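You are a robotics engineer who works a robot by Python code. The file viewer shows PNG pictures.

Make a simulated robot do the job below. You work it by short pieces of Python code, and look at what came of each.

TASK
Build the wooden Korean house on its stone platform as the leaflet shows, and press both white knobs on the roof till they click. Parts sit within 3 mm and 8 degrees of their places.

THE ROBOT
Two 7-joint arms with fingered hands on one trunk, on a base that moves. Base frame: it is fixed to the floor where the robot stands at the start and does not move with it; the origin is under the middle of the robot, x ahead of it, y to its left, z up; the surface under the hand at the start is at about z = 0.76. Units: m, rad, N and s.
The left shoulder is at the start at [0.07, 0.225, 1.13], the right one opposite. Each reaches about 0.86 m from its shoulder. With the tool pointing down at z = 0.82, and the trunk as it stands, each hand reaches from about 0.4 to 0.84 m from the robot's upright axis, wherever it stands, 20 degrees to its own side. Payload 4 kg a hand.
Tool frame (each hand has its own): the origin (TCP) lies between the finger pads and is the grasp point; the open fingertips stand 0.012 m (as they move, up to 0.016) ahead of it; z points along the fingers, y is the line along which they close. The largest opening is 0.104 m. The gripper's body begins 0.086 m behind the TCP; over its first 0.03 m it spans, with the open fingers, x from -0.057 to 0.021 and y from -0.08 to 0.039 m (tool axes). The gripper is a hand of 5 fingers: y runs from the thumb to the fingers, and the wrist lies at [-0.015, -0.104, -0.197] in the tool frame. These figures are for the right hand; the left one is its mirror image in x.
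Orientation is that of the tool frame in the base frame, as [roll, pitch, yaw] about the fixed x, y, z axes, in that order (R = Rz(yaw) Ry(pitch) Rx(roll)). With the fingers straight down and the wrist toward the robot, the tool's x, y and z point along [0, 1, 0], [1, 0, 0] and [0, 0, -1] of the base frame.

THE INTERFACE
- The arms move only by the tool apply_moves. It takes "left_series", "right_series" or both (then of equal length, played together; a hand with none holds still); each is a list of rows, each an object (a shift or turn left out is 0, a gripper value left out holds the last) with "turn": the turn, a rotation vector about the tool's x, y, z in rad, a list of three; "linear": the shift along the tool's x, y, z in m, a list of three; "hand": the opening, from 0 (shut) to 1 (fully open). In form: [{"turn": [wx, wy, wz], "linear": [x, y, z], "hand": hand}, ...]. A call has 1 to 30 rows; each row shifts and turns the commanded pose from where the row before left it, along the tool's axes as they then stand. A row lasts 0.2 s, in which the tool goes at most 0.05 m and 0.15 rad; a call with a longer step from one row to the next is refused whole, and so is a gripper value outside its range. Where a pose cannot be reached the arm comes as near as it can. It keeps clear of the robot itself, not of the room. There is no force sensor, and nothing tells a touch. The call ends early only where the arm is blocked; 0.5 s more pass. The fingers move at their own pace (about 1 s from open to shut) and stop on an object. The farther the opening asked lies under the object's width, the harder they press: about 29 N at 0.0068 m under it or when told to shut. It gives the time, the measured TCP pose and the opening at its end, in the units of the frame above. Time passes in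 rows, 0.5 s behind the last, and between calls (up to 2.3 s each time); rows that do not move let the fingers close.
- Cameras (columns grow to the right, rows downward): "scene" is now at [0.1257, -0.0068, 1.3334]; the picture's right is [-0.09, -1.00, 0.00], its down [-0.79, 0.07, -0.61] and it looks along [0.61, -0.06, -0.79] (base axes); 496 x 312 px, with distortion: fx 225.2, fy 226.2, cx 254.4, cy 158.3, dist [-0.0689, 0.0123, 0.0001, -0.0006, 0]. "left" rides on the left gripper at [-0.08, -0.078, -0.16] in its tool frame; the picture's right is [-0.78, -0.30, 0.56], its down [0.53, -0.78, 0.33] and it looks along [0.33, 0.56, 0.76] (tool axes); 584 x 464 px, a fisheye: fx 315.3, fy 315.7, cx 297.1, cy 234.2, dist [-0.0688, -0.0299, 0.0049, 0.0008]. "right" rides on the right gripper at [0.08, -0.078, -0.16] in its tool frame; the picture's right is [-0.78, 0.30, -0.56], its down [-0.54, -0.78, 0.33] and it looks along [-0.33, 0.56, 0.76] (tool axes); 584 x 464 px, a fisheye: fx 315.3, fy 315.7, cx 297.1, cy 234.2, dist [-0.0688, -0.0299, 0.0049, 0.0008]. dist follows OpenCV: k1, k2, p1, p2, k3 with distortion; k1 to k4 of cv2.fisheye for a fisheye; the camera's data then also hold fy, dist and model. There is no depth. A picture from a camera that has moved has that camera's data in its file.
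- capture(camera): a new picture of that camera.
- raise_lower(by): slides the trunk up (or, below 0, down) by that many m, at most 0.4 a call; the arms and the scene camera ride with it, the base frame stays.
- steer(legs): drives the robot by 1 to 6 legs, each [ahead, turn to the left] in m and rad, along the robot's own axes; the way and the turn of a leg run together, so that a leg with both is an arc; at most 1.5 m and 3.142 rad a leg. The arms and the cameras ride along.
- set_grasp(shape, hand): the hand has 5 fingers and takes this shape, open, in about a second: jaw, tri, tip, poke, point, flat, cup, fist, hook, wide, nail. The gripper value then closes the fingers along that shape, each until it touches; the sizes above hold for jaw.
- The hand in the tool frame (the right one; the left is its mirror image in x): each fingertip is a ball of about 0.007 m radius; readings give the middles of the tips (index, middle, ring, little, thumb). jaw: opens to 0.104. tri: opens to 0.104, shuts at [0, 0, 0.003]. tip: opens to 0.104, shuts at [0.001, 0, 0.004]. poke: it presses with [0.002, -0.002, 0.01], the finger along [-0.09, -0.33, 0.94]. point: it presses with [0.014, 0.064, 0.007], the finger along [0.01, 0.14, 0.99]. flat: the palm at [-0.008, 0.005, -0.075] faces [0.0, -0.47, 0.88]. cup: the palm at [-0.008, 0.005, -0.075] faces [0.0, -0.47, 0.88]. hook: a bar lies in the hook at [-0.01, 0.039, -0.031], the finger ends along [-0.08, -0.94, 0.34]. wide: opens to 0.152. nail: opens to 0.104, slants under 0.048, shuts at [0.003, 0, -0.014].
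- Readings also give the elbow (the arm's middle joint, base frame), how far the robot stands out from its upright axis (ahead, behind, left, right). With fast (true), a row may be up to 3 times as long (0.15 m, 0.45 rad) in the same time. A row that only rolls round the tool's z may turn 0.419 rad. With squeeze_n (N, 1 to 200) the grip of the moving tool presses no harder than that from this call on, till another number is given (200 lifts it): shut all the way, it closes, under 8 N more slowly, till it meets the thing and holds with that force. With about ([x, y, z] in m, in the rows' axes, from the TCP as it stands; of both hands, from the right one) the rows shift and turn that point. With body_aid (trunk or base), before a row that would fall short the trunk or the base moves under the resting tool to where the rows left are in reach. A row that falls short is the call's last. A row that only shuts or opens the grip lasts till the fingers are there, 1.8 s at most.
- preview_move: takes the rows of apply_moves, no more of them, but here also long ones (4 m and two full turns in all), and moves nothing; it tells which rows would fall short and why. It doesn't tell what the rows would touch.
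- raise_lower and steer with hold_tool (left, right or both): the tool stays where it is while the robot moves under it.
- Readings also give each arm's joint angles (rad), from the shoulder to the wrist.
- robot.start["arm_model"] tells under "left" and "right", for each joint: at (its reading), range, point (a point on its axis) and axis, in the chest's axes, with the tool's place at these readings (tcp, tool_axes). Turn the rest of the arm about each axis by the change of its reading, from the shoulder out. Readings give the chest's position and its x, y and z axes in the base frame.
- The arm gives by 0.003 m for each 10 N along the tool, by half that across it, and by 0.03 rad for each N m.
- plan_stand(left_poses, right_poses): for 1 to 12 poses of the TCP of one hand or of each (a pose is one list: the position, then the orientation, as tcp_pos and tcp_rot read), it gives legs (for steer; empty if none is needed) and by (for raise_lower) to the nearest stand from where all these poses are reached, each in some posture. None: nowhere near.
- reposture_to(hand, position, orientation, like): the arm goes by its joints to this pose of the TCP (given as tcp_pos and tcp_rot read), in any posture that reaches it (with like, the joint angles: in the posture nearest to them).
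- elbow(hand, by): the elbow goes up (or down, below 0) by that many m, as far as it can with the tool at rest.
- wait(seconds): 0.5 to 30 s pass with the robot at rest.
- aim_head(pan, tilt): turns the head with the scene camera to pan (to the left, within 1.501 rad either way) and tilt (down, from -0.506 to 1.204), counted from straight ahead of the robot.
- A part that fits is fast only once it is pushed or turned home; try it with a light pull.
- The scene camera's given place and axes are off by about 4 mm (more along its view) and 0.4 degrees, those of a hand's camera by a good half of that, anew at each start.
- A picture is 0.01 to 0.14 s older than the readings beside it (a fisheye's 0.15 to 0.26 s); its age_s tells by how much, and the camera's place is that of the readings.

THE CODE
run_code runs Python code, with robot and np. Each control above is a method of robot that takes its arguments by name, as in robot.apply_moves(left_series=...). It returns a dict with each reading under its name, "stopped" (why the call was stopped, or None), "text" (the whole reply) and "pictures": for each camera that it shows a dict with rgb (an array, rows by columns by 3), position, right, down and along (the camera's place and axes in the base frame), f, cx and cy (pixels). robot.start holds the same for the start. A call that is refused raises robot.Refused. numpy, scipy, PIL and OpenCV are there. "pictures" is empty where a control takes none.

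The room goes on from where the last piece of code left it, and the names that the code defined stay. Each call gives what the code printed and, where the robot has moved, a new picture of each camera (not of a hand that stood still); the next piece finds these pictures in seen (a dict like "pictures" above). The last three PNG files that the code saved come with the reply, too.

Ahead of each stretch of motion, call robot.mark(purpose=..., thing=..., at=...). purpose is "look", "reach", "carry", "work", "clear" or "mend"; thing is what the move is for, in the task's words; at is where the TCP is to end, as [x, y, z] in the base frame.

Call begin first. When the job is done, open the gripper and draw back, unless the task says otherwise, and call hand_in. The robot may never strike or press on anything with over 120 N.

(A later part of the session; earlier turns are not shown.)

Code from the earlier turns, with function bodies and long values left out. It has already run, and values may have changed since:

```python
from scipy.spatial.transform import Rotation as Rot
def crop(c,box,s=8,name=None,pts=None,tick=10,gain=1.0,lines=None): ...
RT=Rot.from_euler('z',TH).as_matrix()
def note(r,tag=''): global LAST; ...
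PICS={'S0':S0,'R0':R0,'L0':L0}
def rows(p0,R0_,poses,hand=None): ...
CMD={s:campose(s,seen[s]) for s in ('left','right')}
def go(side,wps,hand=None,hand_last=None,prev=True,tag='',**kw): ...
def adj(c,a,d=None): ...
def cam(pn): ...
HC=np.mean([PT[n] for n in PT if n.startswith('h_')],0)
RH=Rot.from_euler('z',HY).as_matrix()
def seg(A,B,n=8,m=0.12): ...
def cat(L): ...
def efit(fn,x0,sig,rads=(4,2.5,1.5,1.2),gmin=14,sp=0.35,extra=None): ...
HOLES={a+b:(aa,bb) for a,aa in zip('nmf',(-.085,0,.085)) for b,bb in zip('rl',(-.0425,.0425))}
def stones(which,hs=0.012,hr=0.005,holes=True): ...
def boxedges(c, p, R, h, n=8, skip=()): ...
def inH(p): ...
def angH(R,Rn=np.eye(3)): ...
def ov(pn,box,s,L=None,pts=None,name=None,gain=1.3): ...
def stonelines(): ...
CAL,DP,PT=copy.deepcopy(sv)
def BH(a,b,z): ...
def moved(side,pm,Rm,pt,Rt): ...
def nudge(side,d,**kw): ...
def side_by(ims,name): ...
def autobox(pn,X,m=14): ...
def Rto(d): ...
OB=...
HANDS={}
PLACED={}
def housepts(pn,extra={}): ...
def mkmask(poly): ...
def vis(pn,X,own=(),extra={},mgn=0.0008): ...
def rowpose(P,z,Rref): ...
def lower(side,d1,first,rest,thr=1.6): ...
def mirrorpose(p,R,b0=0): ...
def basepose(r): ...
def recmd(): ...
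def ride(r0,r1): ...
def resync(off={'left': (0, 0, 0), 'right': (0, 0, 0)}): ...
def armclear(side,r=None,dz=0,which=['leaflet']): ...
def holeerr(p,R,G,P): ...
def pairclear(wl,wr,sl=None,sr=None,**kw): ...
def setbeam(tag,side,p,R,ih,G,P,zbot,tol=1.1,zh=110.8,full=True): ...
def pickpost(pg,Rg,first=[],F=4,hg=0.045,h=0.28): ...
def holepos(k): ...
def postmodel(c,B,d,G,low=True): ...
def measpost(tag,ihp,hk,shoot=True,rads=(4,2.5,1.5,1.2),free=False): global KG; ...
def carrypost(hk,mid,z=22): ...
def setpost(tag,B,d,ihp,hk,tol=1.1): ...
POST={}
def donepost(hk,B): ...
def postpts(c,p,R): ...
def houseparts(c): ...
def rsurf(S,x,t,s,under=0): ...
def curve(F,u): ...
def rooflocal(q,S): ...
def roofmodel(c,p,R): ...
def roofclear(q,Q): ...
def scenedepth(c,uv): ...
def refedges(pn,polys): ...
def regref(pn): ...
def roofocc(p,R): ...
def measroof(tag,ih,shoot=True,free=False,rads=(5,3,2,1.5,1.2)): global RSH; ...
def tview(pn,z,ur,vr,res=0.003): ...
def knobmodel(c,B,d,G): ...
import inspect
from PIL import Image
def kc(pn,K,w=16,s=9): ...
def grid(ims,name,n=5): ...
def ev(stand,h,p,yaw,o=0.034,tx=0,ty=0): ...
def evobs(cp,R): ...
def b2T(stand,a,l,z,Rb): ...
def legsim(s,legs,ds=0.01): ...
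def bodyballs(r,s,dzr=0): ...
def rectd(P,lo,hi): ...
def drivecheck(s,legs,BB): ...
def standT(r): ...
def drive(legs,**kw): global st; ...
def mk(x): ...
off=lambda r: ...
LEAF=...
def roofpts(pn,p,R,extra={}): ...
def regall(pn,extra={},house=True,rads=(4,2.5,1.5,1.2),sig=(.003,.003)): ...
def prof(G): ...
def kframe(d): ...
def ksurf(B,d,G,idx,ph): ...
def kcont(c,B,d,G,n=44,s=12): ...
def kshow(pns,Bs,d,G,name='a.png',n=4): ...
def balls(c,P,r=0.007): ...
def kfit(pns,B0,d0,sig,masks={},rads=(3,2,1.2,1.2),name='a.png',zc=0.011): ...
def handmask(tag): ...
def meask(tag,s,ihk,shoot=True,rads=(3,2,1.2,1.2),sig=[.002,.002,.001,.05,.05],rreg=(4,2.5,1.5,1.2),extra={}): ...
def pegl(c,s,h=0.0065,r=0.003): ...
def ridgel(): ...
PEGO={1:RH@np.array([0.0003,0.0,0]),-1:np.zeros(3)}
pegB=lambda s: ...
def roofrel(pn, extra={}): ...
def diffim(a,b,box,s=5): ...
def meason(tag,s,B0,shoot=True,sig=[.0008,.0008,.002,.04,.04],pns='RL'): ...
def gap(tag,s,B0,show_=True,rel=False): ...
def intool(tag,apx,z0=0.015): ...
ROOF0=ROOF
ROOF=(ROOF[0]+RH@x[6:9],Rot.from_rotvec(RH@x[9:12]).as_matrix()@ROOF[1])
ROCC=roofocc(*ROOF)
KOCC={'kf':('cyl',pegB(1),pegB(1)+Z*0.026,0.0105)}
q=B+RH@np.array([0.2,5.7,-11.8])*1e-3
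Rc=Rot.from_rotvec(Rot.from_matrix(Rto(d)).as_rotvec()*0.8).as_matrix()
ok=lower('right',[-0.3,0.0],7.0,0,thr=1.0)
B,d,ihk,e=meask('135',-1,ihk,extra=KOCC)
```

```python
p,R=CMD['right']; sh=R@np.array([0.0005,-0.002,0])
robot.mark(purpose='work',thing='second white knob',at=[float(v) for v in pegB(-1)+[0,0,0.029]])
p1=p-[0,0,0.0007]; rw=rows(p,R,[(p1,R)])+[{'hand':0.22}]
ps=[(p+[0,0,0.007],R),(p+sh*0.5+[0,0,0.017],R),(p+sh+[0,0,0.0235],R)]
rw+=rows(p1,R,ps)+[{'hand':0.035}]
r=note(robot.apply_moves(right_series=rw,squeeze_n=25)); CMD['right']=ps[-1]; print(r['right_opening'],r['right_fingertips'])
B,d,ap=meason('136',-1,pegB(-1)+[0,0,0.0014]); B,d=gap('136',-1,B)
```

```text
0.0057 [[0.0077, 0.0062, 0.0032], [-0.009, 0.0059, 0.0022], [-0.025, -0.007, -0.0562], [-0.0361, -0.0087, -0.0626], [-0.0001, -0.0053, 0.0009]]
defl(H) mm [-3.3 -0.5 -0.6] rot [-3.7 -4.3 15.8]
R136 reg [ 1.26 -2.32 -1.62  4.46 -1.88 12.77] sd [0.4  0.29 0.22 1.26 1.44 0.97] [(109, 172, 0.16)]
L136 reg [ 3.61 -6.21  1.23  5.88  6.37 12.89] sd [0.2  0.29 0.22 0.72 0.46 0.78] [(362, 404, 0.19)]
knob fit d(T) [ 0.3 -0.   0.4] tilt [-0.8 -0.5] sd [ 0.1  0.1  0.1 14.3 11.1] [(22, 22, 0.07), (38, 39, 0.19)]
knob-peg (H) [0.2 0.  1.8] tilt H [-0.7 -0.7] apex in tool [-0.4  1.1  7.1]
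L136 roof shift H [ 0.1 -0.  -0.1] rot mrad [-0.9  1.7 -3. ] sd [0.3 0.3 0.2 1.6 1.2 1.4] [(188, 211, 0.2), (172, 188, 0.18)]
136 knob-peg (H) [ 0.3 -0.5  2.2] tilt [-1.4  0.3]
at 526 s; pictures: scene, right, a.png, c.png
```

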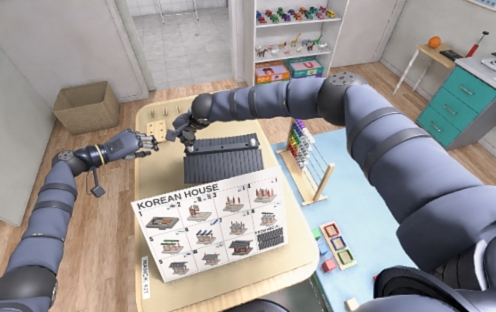

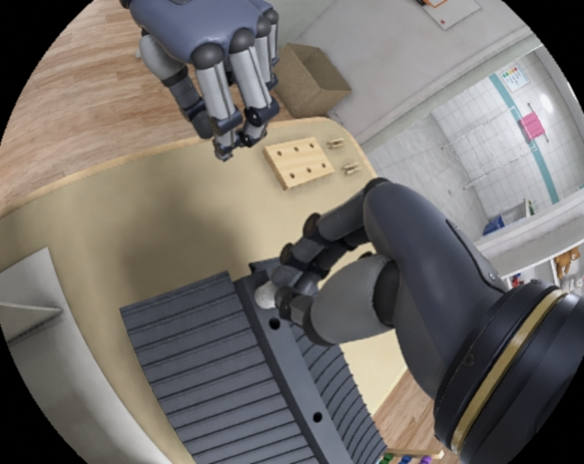

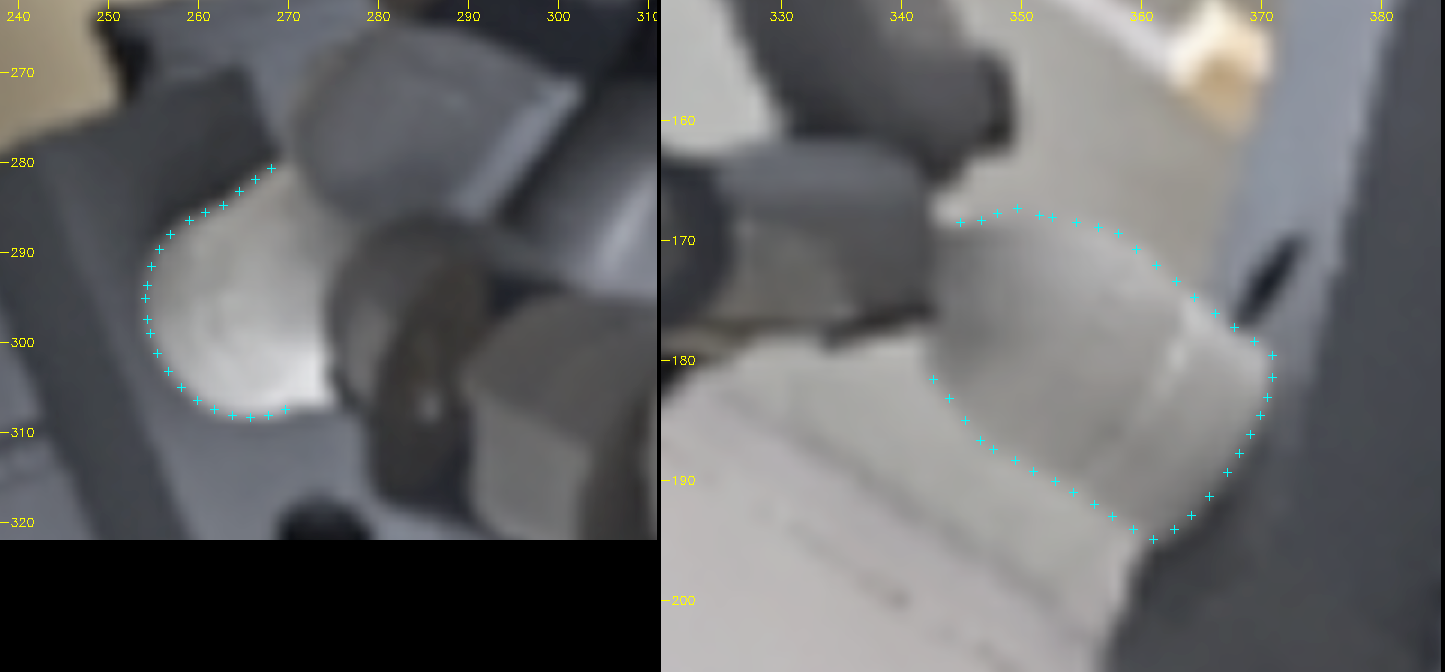

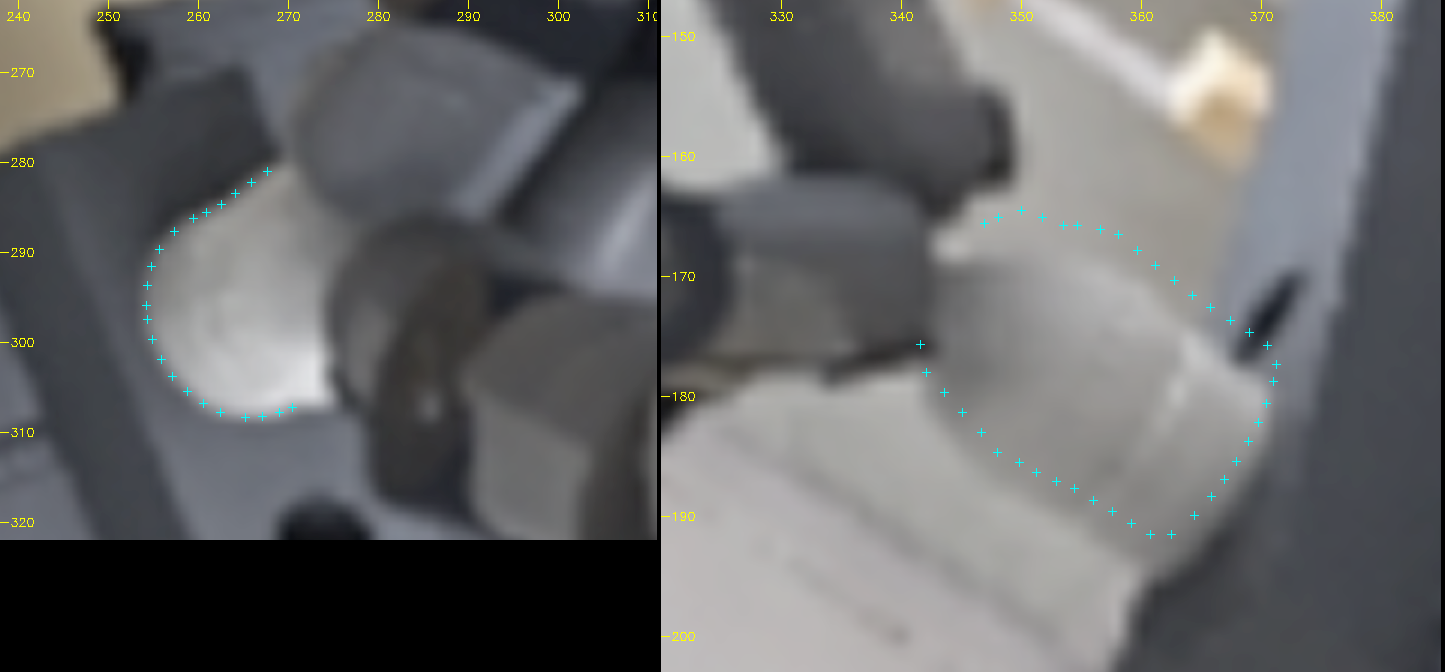

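```python
p,R=CMD['right']; q=p+R@np.array([0.0,-0.0007,0])
ps=[(q-[0,0,z],R) for z in (0.002,0.0038,0.0054,0.007,0.0085)]
r=note(robot.apply_moves(right_series=rows(p,R,ps))); CMD['right']=ps[-1]; print(r['right_opening'],r['right_fingertips'])
B,d,ap=meason('137',-1,pegB(-1)+[0,0,0.001])
Image.fromarray(diffim('L136','L137',(320,60,560,320),4)).save('b.png')
```

```text
0.0037 [[0.0087, 0.0082, 0.0035], [-0.0099, 0.0091, 0.0037], [-0.0242, -0.007, -0.0551], [-0.0362, -0.008, -0.0623], [-0.0007, -0.0102, 0.0036]]
defl(H) mm [-3.8 -0.1  0.9] rot [ 1.4 -2.5 15. ]
R137 reg [-1.73  0.53  1.86 -5.87 -3.14  5.54] sd [0.43 0.26 0.25 1.11 1.57 1.07] [(102, 169, 0.22)]
L137 reg [ 2.01 -2.95  2.29 -2.42  2.87  7.04] sd [0.23 0.28 0.23 0.76 0.52 0.82] [(359, 404, 0.29)]
knob fit d(T) [-0.1 -0.2 -0.6] tilt [-0.3 -1.2] sd [ 0.1  0.1  0.1 13.7 12.6] [(26, 26, 0.08), (31, 31, 0.24)]
knob-peg (H) [-0.  -0.2  0.4] tilt H [-0.1 -1.2] apex in tool [1.1 0.4 2.7]
L137 roof shift H [ 0.2 -0.7  0.3] rot mrad [15.6  0.3 -2.8] sd [0.3 0.3 0.2 1.6 1.2 1.5] [(188, 213, 0.31), (172, 188, 0.16)]
at 528 s; pictures: scene, right, a.png, b.png
```

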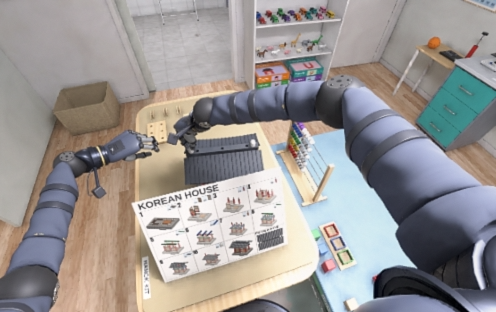

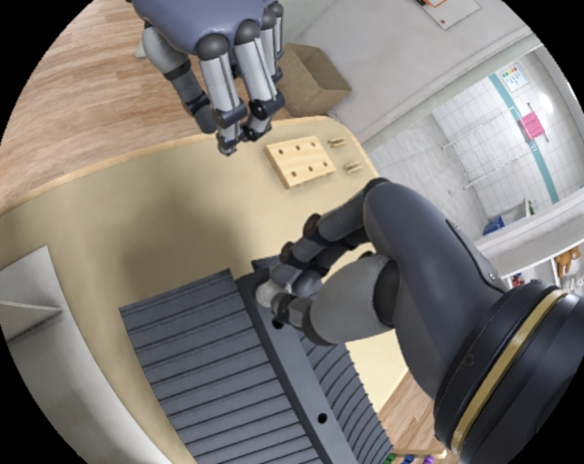

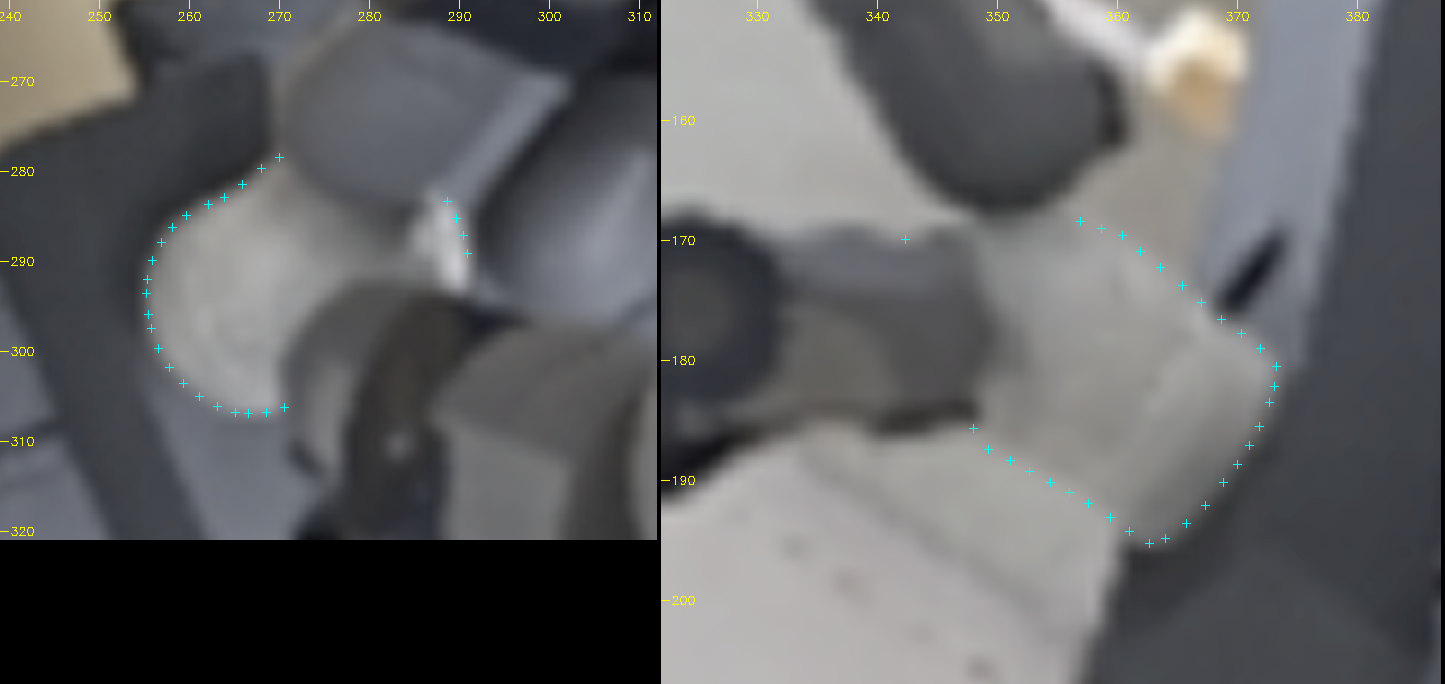

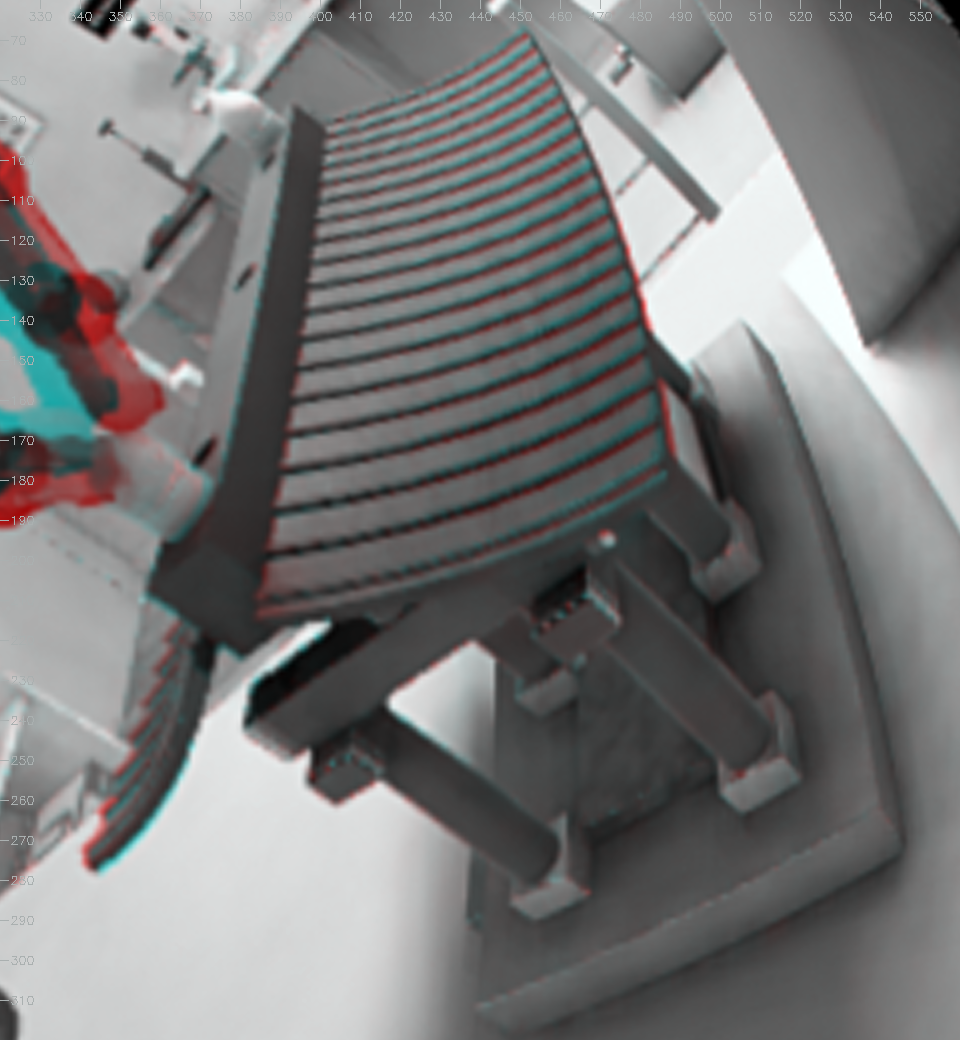

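```python
p,R=CMD['right']; q=p+RH@np.array([0.0,0.0012,0])
ps=[(p+(q-p)*a-[0,0,z],R) for a,z in ((0.6,0.0012),(1,0.003))]
r=note(robot.apply_moves(right_series=rows(p,R,ps))); CMD['right']=ps[-1]; print(r['right_opening'],r['right_fingertips'])
B,d,ap=meason('138',-1,pegB(-1)+[0,0,0.0004])
Image.fromarray(diffim('L136','L138',(320,60,560,320),4)).save('b.png')
```

```text
0.0045 [[0.0094, 0.0086, 0.0038], [-0.0085, 0.0092, 0.0031], [-0.0242, -0.007, -0.0551], [-0.0362, -0.008, -0.0623], [0.0002, -0.0104, 0.0031]]
defl(H) mm [-4.   0.4  3. ] rot [ 0.8 -1.7 15. ]
R138 reg [ 1.05 -0.84 -1.07  2.59 -0.32  7.88] sd [0.38 0.27 0.21 1.21 1.45 0.92] [(101, 169, 0.14)]
L138 reg [ 2.82 -5.66 -0.99  3.26  5.83  7.85] sd [0.2  0.29 0.2  0.71 0.44 0.78] [(365, 401, 0.2)]
knob fit d(T) [-0.3 -0.1  0.1] tilt [ 0.2 -1.6] sd [ 0.1  0.1  0.2 15.1 13.9] [(21, 22, 0.07), (29, 30, 0.19)]
knob-peg (H) [-0.3 -0.2  0.5] tilt H [ 0.4 -1.6] apex in tool [ 1.1 -0.5  0.1]
L138 roof shift H [ 0.1 -0.3  0.2] rot mrad [-1.5  0.5 -1.7] sd [0.4 0.3 0.2 1.6 1.2 1.5] [(187, 212, 0.31), (176, 188, 0.18)]
at 529 s; pictures: scene, a.png, b.png
```

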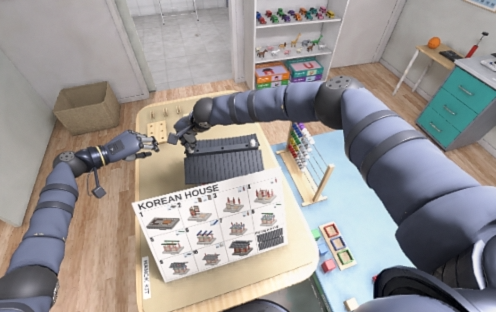

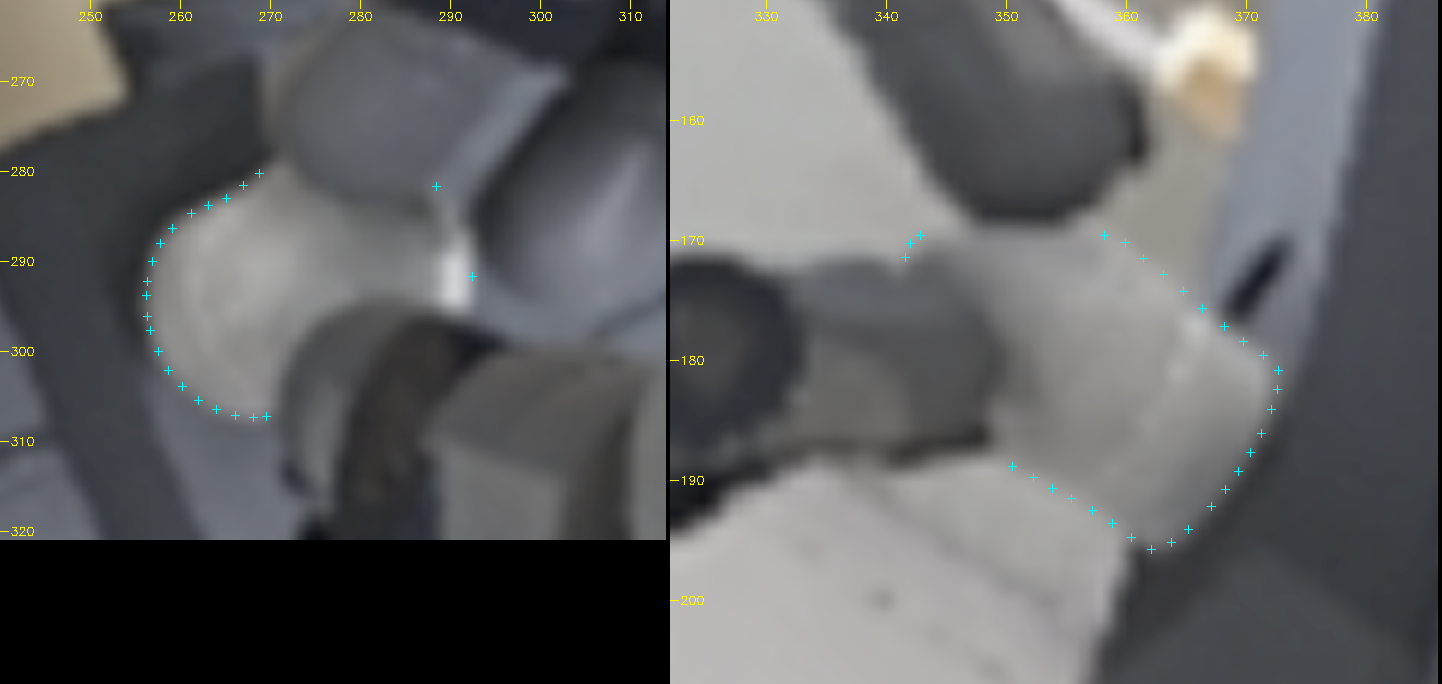

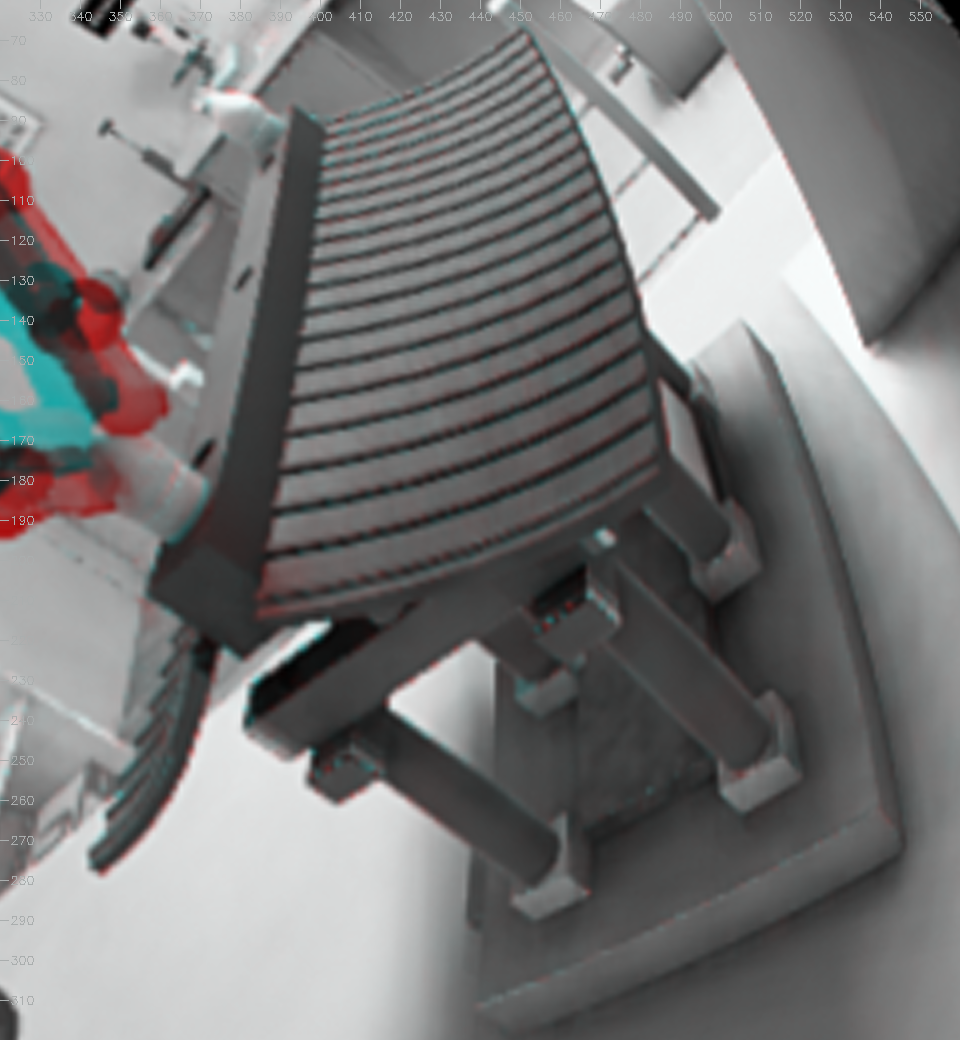

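```python
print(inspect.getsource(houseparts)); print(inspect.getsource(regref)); 
print({k:(inH(v[0]),angH(v[1])) for k,v in PLACED.items()}); print({k:(inH(v[0]) if isinstance(v,(tuple,list)) else inH(v)) for k,v in POST.items()})
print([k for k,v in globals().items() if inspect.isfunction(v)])
```

```text
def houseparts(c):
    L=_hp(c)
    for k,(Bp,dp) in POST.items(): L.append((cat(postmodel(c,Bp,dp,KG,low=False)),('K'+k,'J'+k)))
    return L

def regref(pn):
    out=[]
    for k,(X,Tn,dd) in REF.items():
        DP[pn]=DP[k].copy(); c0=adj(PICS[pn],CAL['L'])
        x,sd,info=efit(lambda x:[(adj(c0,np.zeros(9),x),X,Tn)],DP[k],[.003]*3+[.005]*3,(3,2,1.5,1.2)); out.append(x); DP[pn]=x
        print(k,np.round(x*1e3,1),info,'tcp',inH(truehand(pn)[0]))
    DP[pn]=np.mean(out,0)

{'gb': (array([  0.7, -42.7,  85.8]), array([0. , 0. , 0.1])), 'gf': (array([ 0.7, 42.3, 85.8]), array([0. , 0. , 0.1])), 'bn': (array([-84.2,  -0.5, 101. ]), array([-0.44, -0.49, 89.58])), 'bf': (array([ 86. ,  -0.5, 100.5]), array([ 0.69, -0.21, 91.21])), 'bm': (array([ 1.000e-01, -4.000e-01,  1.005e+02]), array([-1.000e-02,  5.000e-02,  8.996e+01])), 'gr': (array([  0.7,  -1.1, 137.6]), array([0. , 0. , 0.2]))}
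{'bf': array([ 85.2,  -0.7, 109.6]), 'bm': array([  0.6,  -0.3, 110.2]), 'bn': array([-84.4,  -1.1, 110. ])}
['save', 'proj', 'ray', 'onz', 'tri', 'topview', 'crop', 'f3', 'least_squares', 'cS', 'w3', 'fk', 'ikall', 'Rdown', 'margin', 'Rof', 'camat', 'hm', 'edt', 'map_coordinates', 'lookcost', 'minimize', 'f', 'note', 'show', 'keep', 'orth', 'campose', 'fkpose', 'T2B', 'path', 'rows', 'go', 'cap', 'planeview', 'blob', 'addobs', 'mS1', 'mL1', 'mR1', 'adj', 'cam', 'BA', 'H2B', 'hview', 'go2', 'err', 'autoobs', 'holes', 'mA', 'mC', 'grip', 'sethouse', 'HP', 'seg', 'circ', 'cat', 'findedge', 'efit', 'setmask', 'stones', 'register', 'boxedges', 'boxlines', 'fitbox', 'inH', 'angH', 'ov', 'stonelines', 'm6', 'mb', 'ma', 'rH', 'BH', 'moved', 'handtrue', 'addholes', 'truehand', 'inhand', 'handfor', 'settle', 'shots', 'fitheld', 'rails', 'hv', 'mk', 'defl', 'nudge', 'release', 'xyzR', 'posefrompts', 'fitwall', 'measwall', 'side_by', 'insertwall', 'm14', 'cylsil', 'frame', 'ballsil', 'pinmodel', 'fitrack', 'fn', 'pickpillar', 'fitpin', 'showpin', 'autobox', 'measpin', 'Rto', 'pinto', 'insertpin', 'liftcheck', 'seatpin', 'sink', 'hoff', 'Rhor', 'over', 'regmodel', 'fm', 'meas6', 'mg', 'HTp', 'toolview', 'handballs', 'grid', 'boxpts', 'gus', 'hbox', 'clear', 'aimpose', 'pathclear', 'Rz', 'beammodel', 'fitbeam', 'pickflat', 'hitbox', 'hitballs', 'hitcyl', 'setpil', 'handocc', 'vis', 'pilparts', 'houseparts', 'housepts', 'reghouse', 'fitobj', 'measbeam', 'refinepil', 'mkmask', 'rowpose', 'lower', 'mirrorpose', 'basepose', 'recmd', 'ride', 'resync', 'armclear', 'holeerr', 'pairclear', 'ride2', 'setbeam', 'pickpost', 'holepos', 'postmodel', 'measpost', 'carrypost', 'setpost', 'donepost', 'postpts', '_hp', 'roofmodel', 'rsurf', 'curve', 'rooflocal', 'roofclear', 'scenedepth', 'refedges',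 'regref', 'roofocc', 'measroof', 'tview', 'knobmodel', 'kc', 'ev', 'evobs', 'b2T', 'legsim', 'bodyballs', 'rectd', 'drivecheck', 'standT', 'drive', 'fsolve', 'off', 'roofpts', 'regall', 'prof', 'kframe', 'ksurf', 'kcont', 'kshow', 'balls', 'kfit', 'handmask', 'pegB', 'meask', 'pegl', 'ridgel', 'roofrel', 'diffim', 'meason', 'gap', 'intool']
at 529 s; pictures: none, as the robot has not moved
```

```python
p,R=CMD['right']; q=p+R@np.array([0.0009,0.0003,0])
ps=[(p+[0,0,0.004],R)]; rw=rows(p,R,ps,0.24)+[{'hand':0.24}]; ps2=[(q-[0,0,z],R) for z in (0.002,0.007,0.0092)]
r=note(robot.apply_moves(right_series=rw+rows(*ps[-1],ps2))); CMD['right']=ps2[-1]; print(r['right_opening'],r['right_fingertips'])
B,d,ap=meason('139',-1,B)
```

```text
0.0253 [[0.0084, 0.0196, 0.0044], [-0.0088, 0.0195, 0.0039], [-0.0242, -0.007, -0.0551], [-0.0362, -0.008, -0.0623], [0.0007, -0.0198, 0.0035]]
defl(H) mm [-3.2 -0.9  0.1] rot [-2.1 -1.6 13.9]
R139 reg [ 0.14 -1.38 -0.78  5.01 -1.32  5.66] sd [0.41 0.25 0.21 1.16 1.63 1.04] [(93, 163, 0.14)]
L139 reg [ 1.39 -5.03  0.8   1.9   4.33  6.46] sd [0.2  0.28 0.21 0.72 0.44 0.76] [(350, 392, 0.21)]
knob fit d(T) [-0.1 -0.3  0.2] tilt [-0.4 -0.9] sd [0.1 0.1 0.1 9.7 8.1] [(44, 44, 0.15), (48, 48, 0.13)]
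knob-peg (H) [-0.3 -0.5  0.7] tilt H [-0.3 -1. ] apex in tool [  0.5  -0.2 -11.9]
L139 roof shift H [-0.2 -0.5  0.1] rot mrad [-3.2  1.   0.1] sd [0.3 0.3 0.2 1.6 1.2 1.5] [(187, 213, 0.21), (164, 179, 0.17)]
at 530 s; pictures: scene, right, a.png
```

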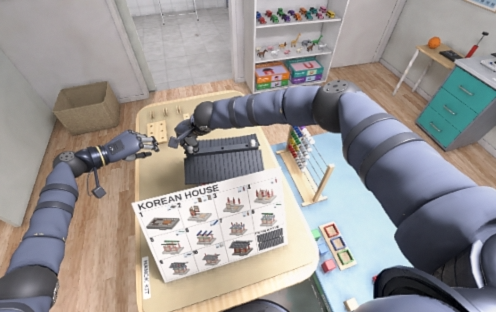

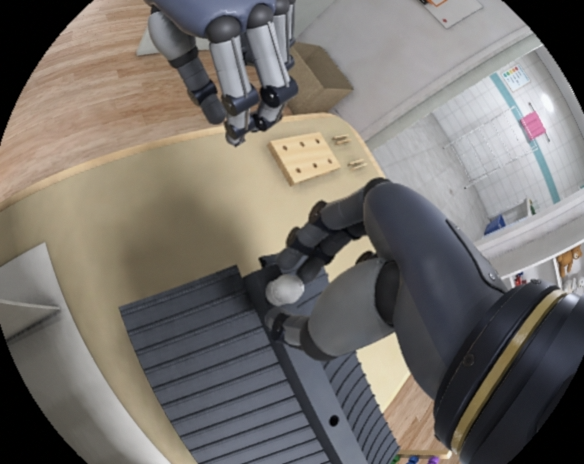

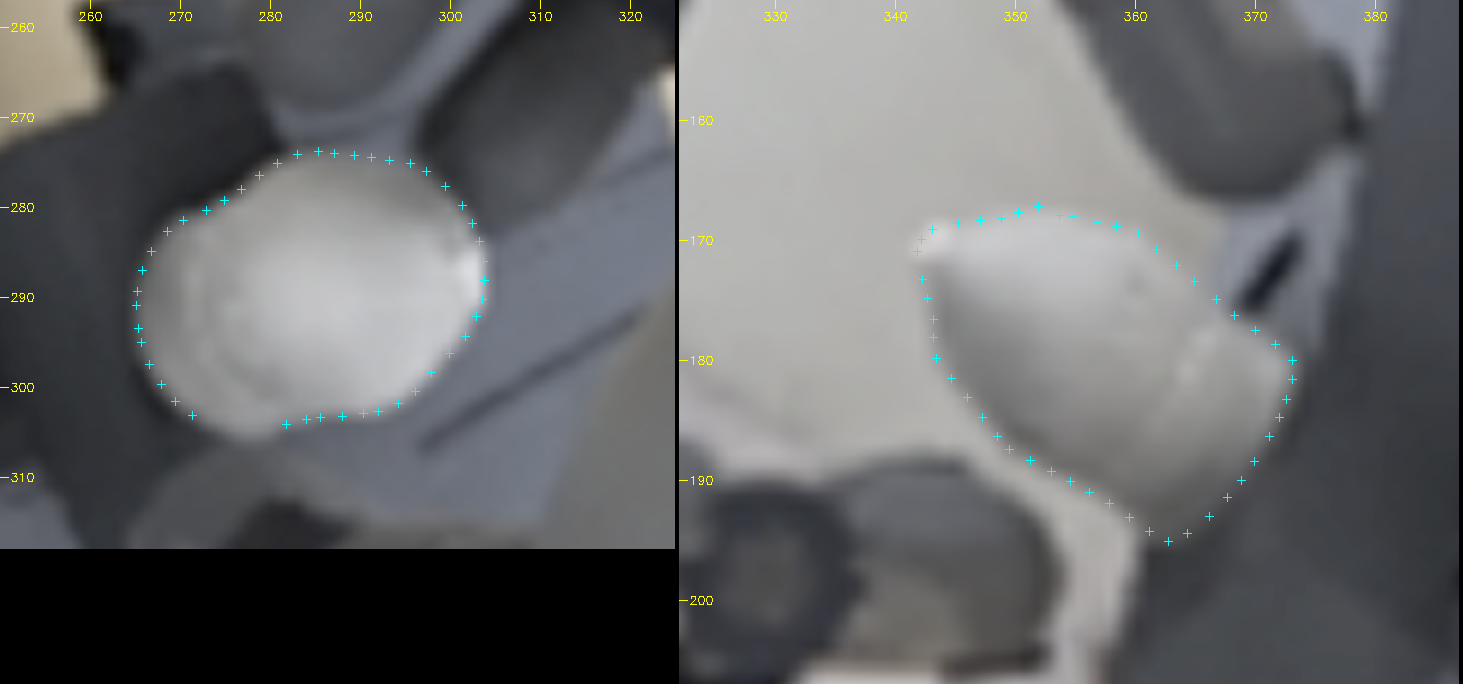

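```python
h_=OB['house']; hh=np.array([inH(RT@p) for p in h_[::7]]); low=hh[hh[:,2]<-9]; print(low.min(0),low.max(0))
for t in ('107','108','109'): HANDS.setdefault(t,HANDS['109'])
print([p in DP for p in ('R107','R108','R109','L108','L109')])
def platlines(G):
    a0,a1,b0,b1,z=G; q=[BH(a0,b0,z),BH(a1,b0,z),BH(a1,b1,z),BH(a0,b1,z)]; return [np.linspace(q[i],q[(i+1)%4],30) for i in range(4)]
G0=[-120,120,-77.5,77.5,-10]
side_by([ov('R108',(110,150,310,320),4,L=platlines(G0)+stonelines()),ov('L139',(425,130,560,330),4,L=platlines(G0)+stonelines())],'a.png')
side_by([ov('R114',(230,0,440,200),4,L=platlines(G0)+stonelines()),ov('L112',(270,100,380,240),5,L=platlines(G0)+stonelines())],'b.png')
```

```text
[-119.  -79.  -42.] [119.  79. -14.]
[True, False, False, False, False]
at 530 s; pictures: a.png, b.png
```

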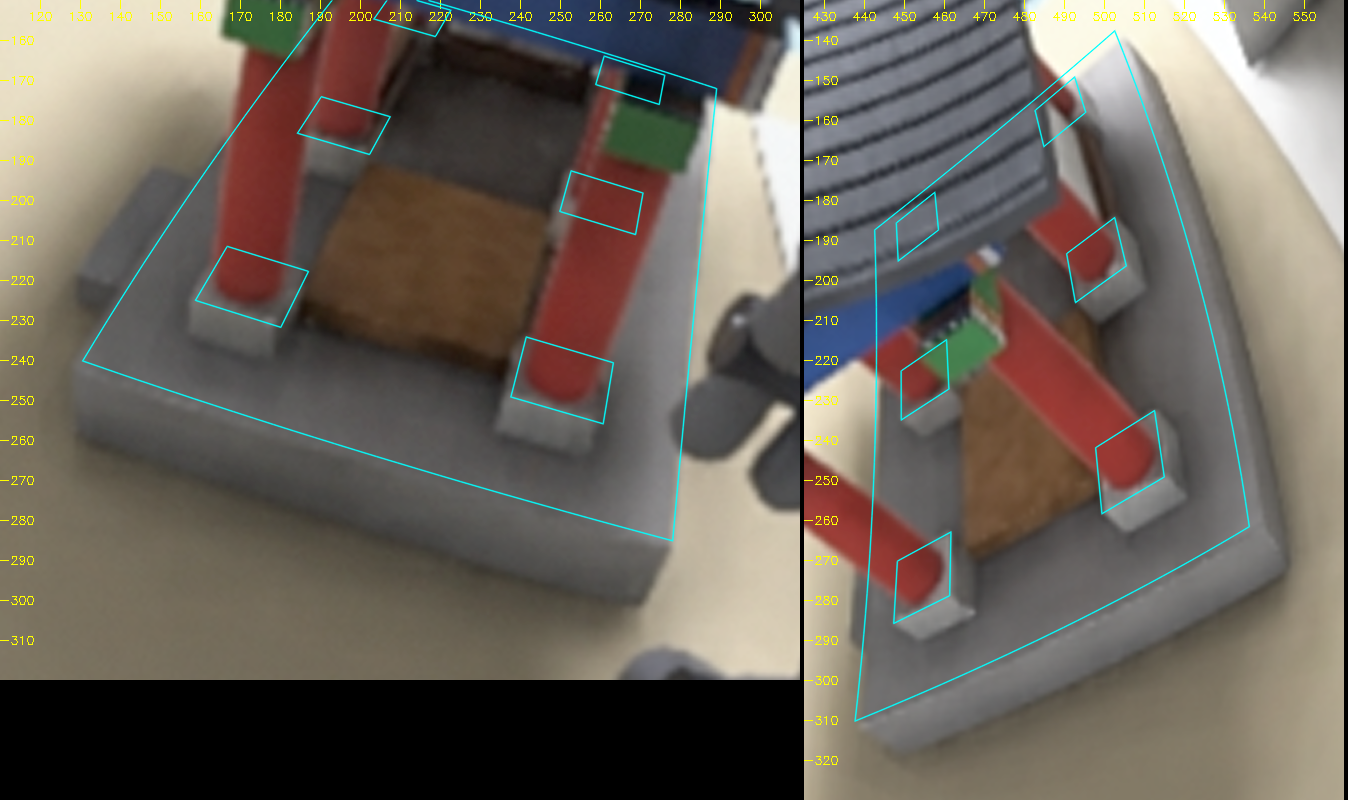

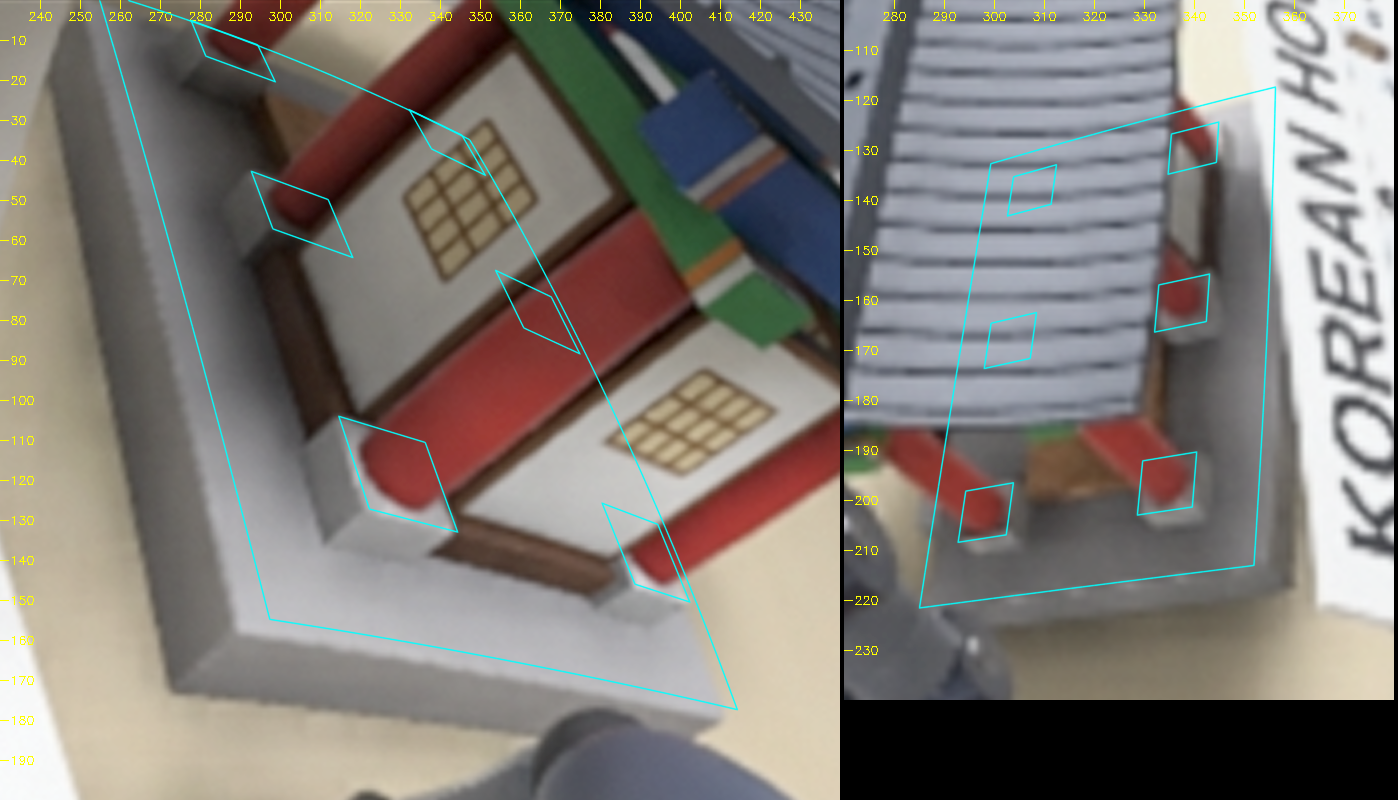

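```python
def platloc(c,G):
    # visible edges of the platform box in unit coordinates
    ha,hb,zt,zb=G; p=HC+[0,0,(zt+zb)/2]; h=np.array([ha,hb,(zt-zb)/2]); L=[]
    for A,B_,ax,si,sj,sil in boxedges(c,p,RH,h):
        if ax==1 and A[2]>0 and False: continue
        L.append(seg(A/h,B_/h,4 if ax==2 else 22,0.25 if ax==2 else 0.05))
    return cat(L)
def platX(U,G): ha,hb,zt,zb=G; return HC+[0,0,(zt+zb)/2]+(U*[ha,hb,(zt-zb)/2])@RH.T
GP=np.array([.120,.080,-.015,-.0405])
def bundle(pns,roof,GP,free=True,pill=False,extra={},rads=(3,2,1.2,1.2),name=None):
    occ={**roofocc(*roof),**LEAF,**extra}; D=[]
    for pn in pns:
        c=cam(pn); U,Tu=platloc(c,GP); m=vis(pn,platX(U,GP),(),occ)
        if pill: S=housepts(pn,occ)
        else: S=stones(list(HOLES),holes=False); ms=vis(pn,S[0],(),occ); S=(S[0][ms],S[1][ms])
        XR=roofpts(pn,*roof,extra); c0=adj(PICS[pn],CAL[pn[0]]); c0['mask']=None; D.append((c0,U[m],Tu[m]@RH.T,S,XR))
    def fn(x):
        out=[]; Dm=Rot.from_rotvec(RH@x[7:10]).as_matrix()
        for i,(c0,U,Tu,S,XR) in enumerate(D):
            c=adj(c0,np.zeros(9),x[10+6*i:16+6*i]); out.append((c,np.vstack([platX(U,x[:4]),S[0],roof[0]+RH@x[4:7]+(XR[0]-roof[0])@Dm.T]),np.vstack([Tu,S[1],XR[1]@Dm.T])))
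        return out
    x0=np.r_[GP,np.zeros(6),np.concatenate([DP[p] for p in pns])]
    x,sd,info=efit(fn,x0,np.r_[[.002 if free else 1e-5]*4,[.002]*3,[.02]*3,([.002]*3+[.004]*3)*len(pns)],rads,gmin=9)
    rp=(roof[0]+RH@x[4:7],Rot.from_rotvec(RH@x[7:10]).as_matrix()@roof[1]); print('plat',np.round(x[:4]*1e3,1),'roof',inH(rp[0]),angH(rp[1]),'sd',np.round(sd[4:10]*1e3,1),'pegs',[inH(rp[0]+rp[1]@np.array([s*.1058,0,0])).tolist() for s in (-1,1)],info)
    if name: 
        side_by([crop(c,autobox(pn,X[np.isfinite(X).all(1)],6),2,pts=X,gain=1.4) for (c,X,_),pn in zip(fn(x),pns)],name)
    return x,rp
RO,RC=ROOF,ROCC; ROOF=ROOF0; ROCC=roofocc(*ROOF0)
for pn in ('R108','R109','L109'): regall(pn,rads=(6,4,2.5,1.5,1.2))
ROOF,ROCC=RO,RC
x,rp0=bundle(['R108','R109','L112','L113','R113','R114'],ROOF0,GP,rads=(4,2.5,1.5,1.2),name='a.png'); GP=x[:4]
for pn in ('R108','R109','L113','R114'): bundle([pn],rp0,GP,False)
for pn in ('L129','L136','L139'): bundle([pn],ROOF,GP,False,extra=KOCC)
```

```text
R108 reg [ 0.35 -1.75  1.02 -2.96  3.71  1.06] sd [0.18 0.17 0.14 0.47 0.53 0.57] [(363, 468, 0.33)]
R109 reg [ 1.02 -0.61  1.61 -3.77 -0.38  0.22] sd [0.17 0.23 0.26 0.63 0.61 0.56] [(332, 383, 0.28)]
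L109 reg [-0.92 -0.09  0.7   4.98  0.2   1.55] sd [0.46 0.37 0.23 1.11 1.3  0.66] [(179, 190, 0.08)]
plat [119.7  80.  -15.2 -39. ] roof [-0.000e+00 -1.000e-01  1.721e+02] [0.04 0.05 0.98] sd [0.1 0.2 0.1 0.9 0.9 0.7] pegs [[-105.8, -2.0, 172.2], [105.8, 1.7, 172.0]] [(275, 330, 0.24), (311, 346, 0.23), (320, 353, 0.25), (376, 389, 0.18), (160, 176, 0.18), (186, 246, 0.19)]
plat [119.7  80.  -15.2 -39. ] roof [ 1.000e-01 -1.400e+00  1.721e+02] [0.24 0.13 0.88] sd [0.6 0.4 0.3 2.2 2.1 1.3] pegs [[-105.7, -3.0, 172.3], [105.9, 0.2, 171.8]] [(279, 330, 0.21)]
plat [119.7  80.  -15.2 -39. ] roof [ -0.4  -0.2 172.5] [-0.06  0.22  0.95] sd [0.6 0.5 0.5 2.7 2.8 2.2] pegs [[-106.2, -1.9, 173.0], [105.4, 1.6, 172.1]] [(308, 345, 0.2)]
plat [119.7  80.  -15.2 -39. ] roof [  0.3   0.4 171.5] [0.16 0.01 0.94] sd [0.3 0.3 0.3 2.  1.6 1.4] pegs [[-105.4, -1.4, 171.5], [106.1, 2.1, 171.4]] [(379, 389, 0.18)]
plat [119.7  80.  -15.2 -39. ] roof [ -0.   -0.4 171.7] [-0.01 -0.27  1.07] sd [0.5 0.9 0.5 2.6 3.8 3.9] pegs [[-105.8, -2.3, 171.2], [105.7, 1.6, 172.2]] [(186, 246, 0.18)]
plat [119.7  80.  -15.2 -39. ] roof [  0.7  -0.3 171.7] [ 0.38 -0.07 -0.29] sd [0.4 0.3 0.3 2.  1.5 1.5] pegs [[-105.1, 0.3, 171.6], [106.5, -0.8, 171.8]] [(361, 376, 0.18)]
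plat [119.7  80.  -15.2 -39. ] roof [  3.3   0.8 170.6] [0.03 0.2  0.6 ] sd [0.4 0.4 0.3 2.1 1.7 1.7] pegs [[-102.5, -0.3, 171.0], [109.1, 1.9, 170.2]] [(344, 377, 0.25)]
plat [119.7  80.  -15.2 -39. ] roof [  0.7  -0.  171.7] [ 0.23 -0.04  0.05] sd [0.4 0.3 0.3 2.  1.6 1.5] pegs [[-105.1, -0.1, 171.6], [106.5, 0.1, 171.8]] [(345, 367, 0.18)]
at 530 s; pictures: none, as the robot has not moved
```

```python
p,R=CMD['right']; q=p+R@np.array([0.0003,0.0003,0.0008])
r=note(robot.apply_moves(right_series=rows(p,R,[(q,R)])+[{'hand':0.08}]+rows(q,R,[(q+[0,0,z],R) for z in (0.0013,0.0027)]),squeeze_n=5)); CMD['right']=(q+[0,0,0.0027],R)
print(r['right_opening'],r['right_fingertips'])
B,d,ap=meason('140',-1,B)
Image.fromarray(diffim('L139','L140',(320,60,560,320),4)).save('b.png')
side_by([crop(PICS['L'+t],(335,155,395,230),10,gain=1.7) for t in ('136','139','140')],'c.png')
```

```text
0.0104 [[0.009, 0.0113, 0.0048], [-0.0095, 0.011, 0.0032], [-0.025, -0.0065, -0.0631], [-0.0357, -0.007, -0.068], [-0.0003, -0.0153, 0.003]]
defl(H) mm [-2.6  0.1 -0.2] rot [-2.1 -1.6 13.9]
R140 reg [-1.47 -1.65 -3.93  5.17 -5.    8.66] sd [0.35 0.23 0.2  1.09 1.42 0.89] [(96, 165, 0.13)]
L140 reg [ 0.09 -4.48 -5.19  8.93 -6.91  4.95] sd [0.21 0.33 0.22 0.83 0.49 0.87] [(343, 398, 0.35)]
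knob fit d(T) [0.3 0.  0. ] tilt [ 0.2 -1.4] sd [ 0.1  0.1  0.1 10.6  9.3] [(30, 35, 0.15), (29, 31, 0.19)]
knob-peg (H) [-0.  -0.4  0.7] tilt H [ 0.4 -1.3] apex in tool [  0.4  -1.4 -12.6]
L140 roof shift H [ 0.3 -1.2  1.6] rot mrad [ 5.6  4.9 -3.1] sd [0.4 0.3 0.2 1.6 1.3 1.5] [(189, 218, 0.31), (173, 185, 0.16)]
at 532 s; pictures: scene, right, a.png, b.png, c.png
```

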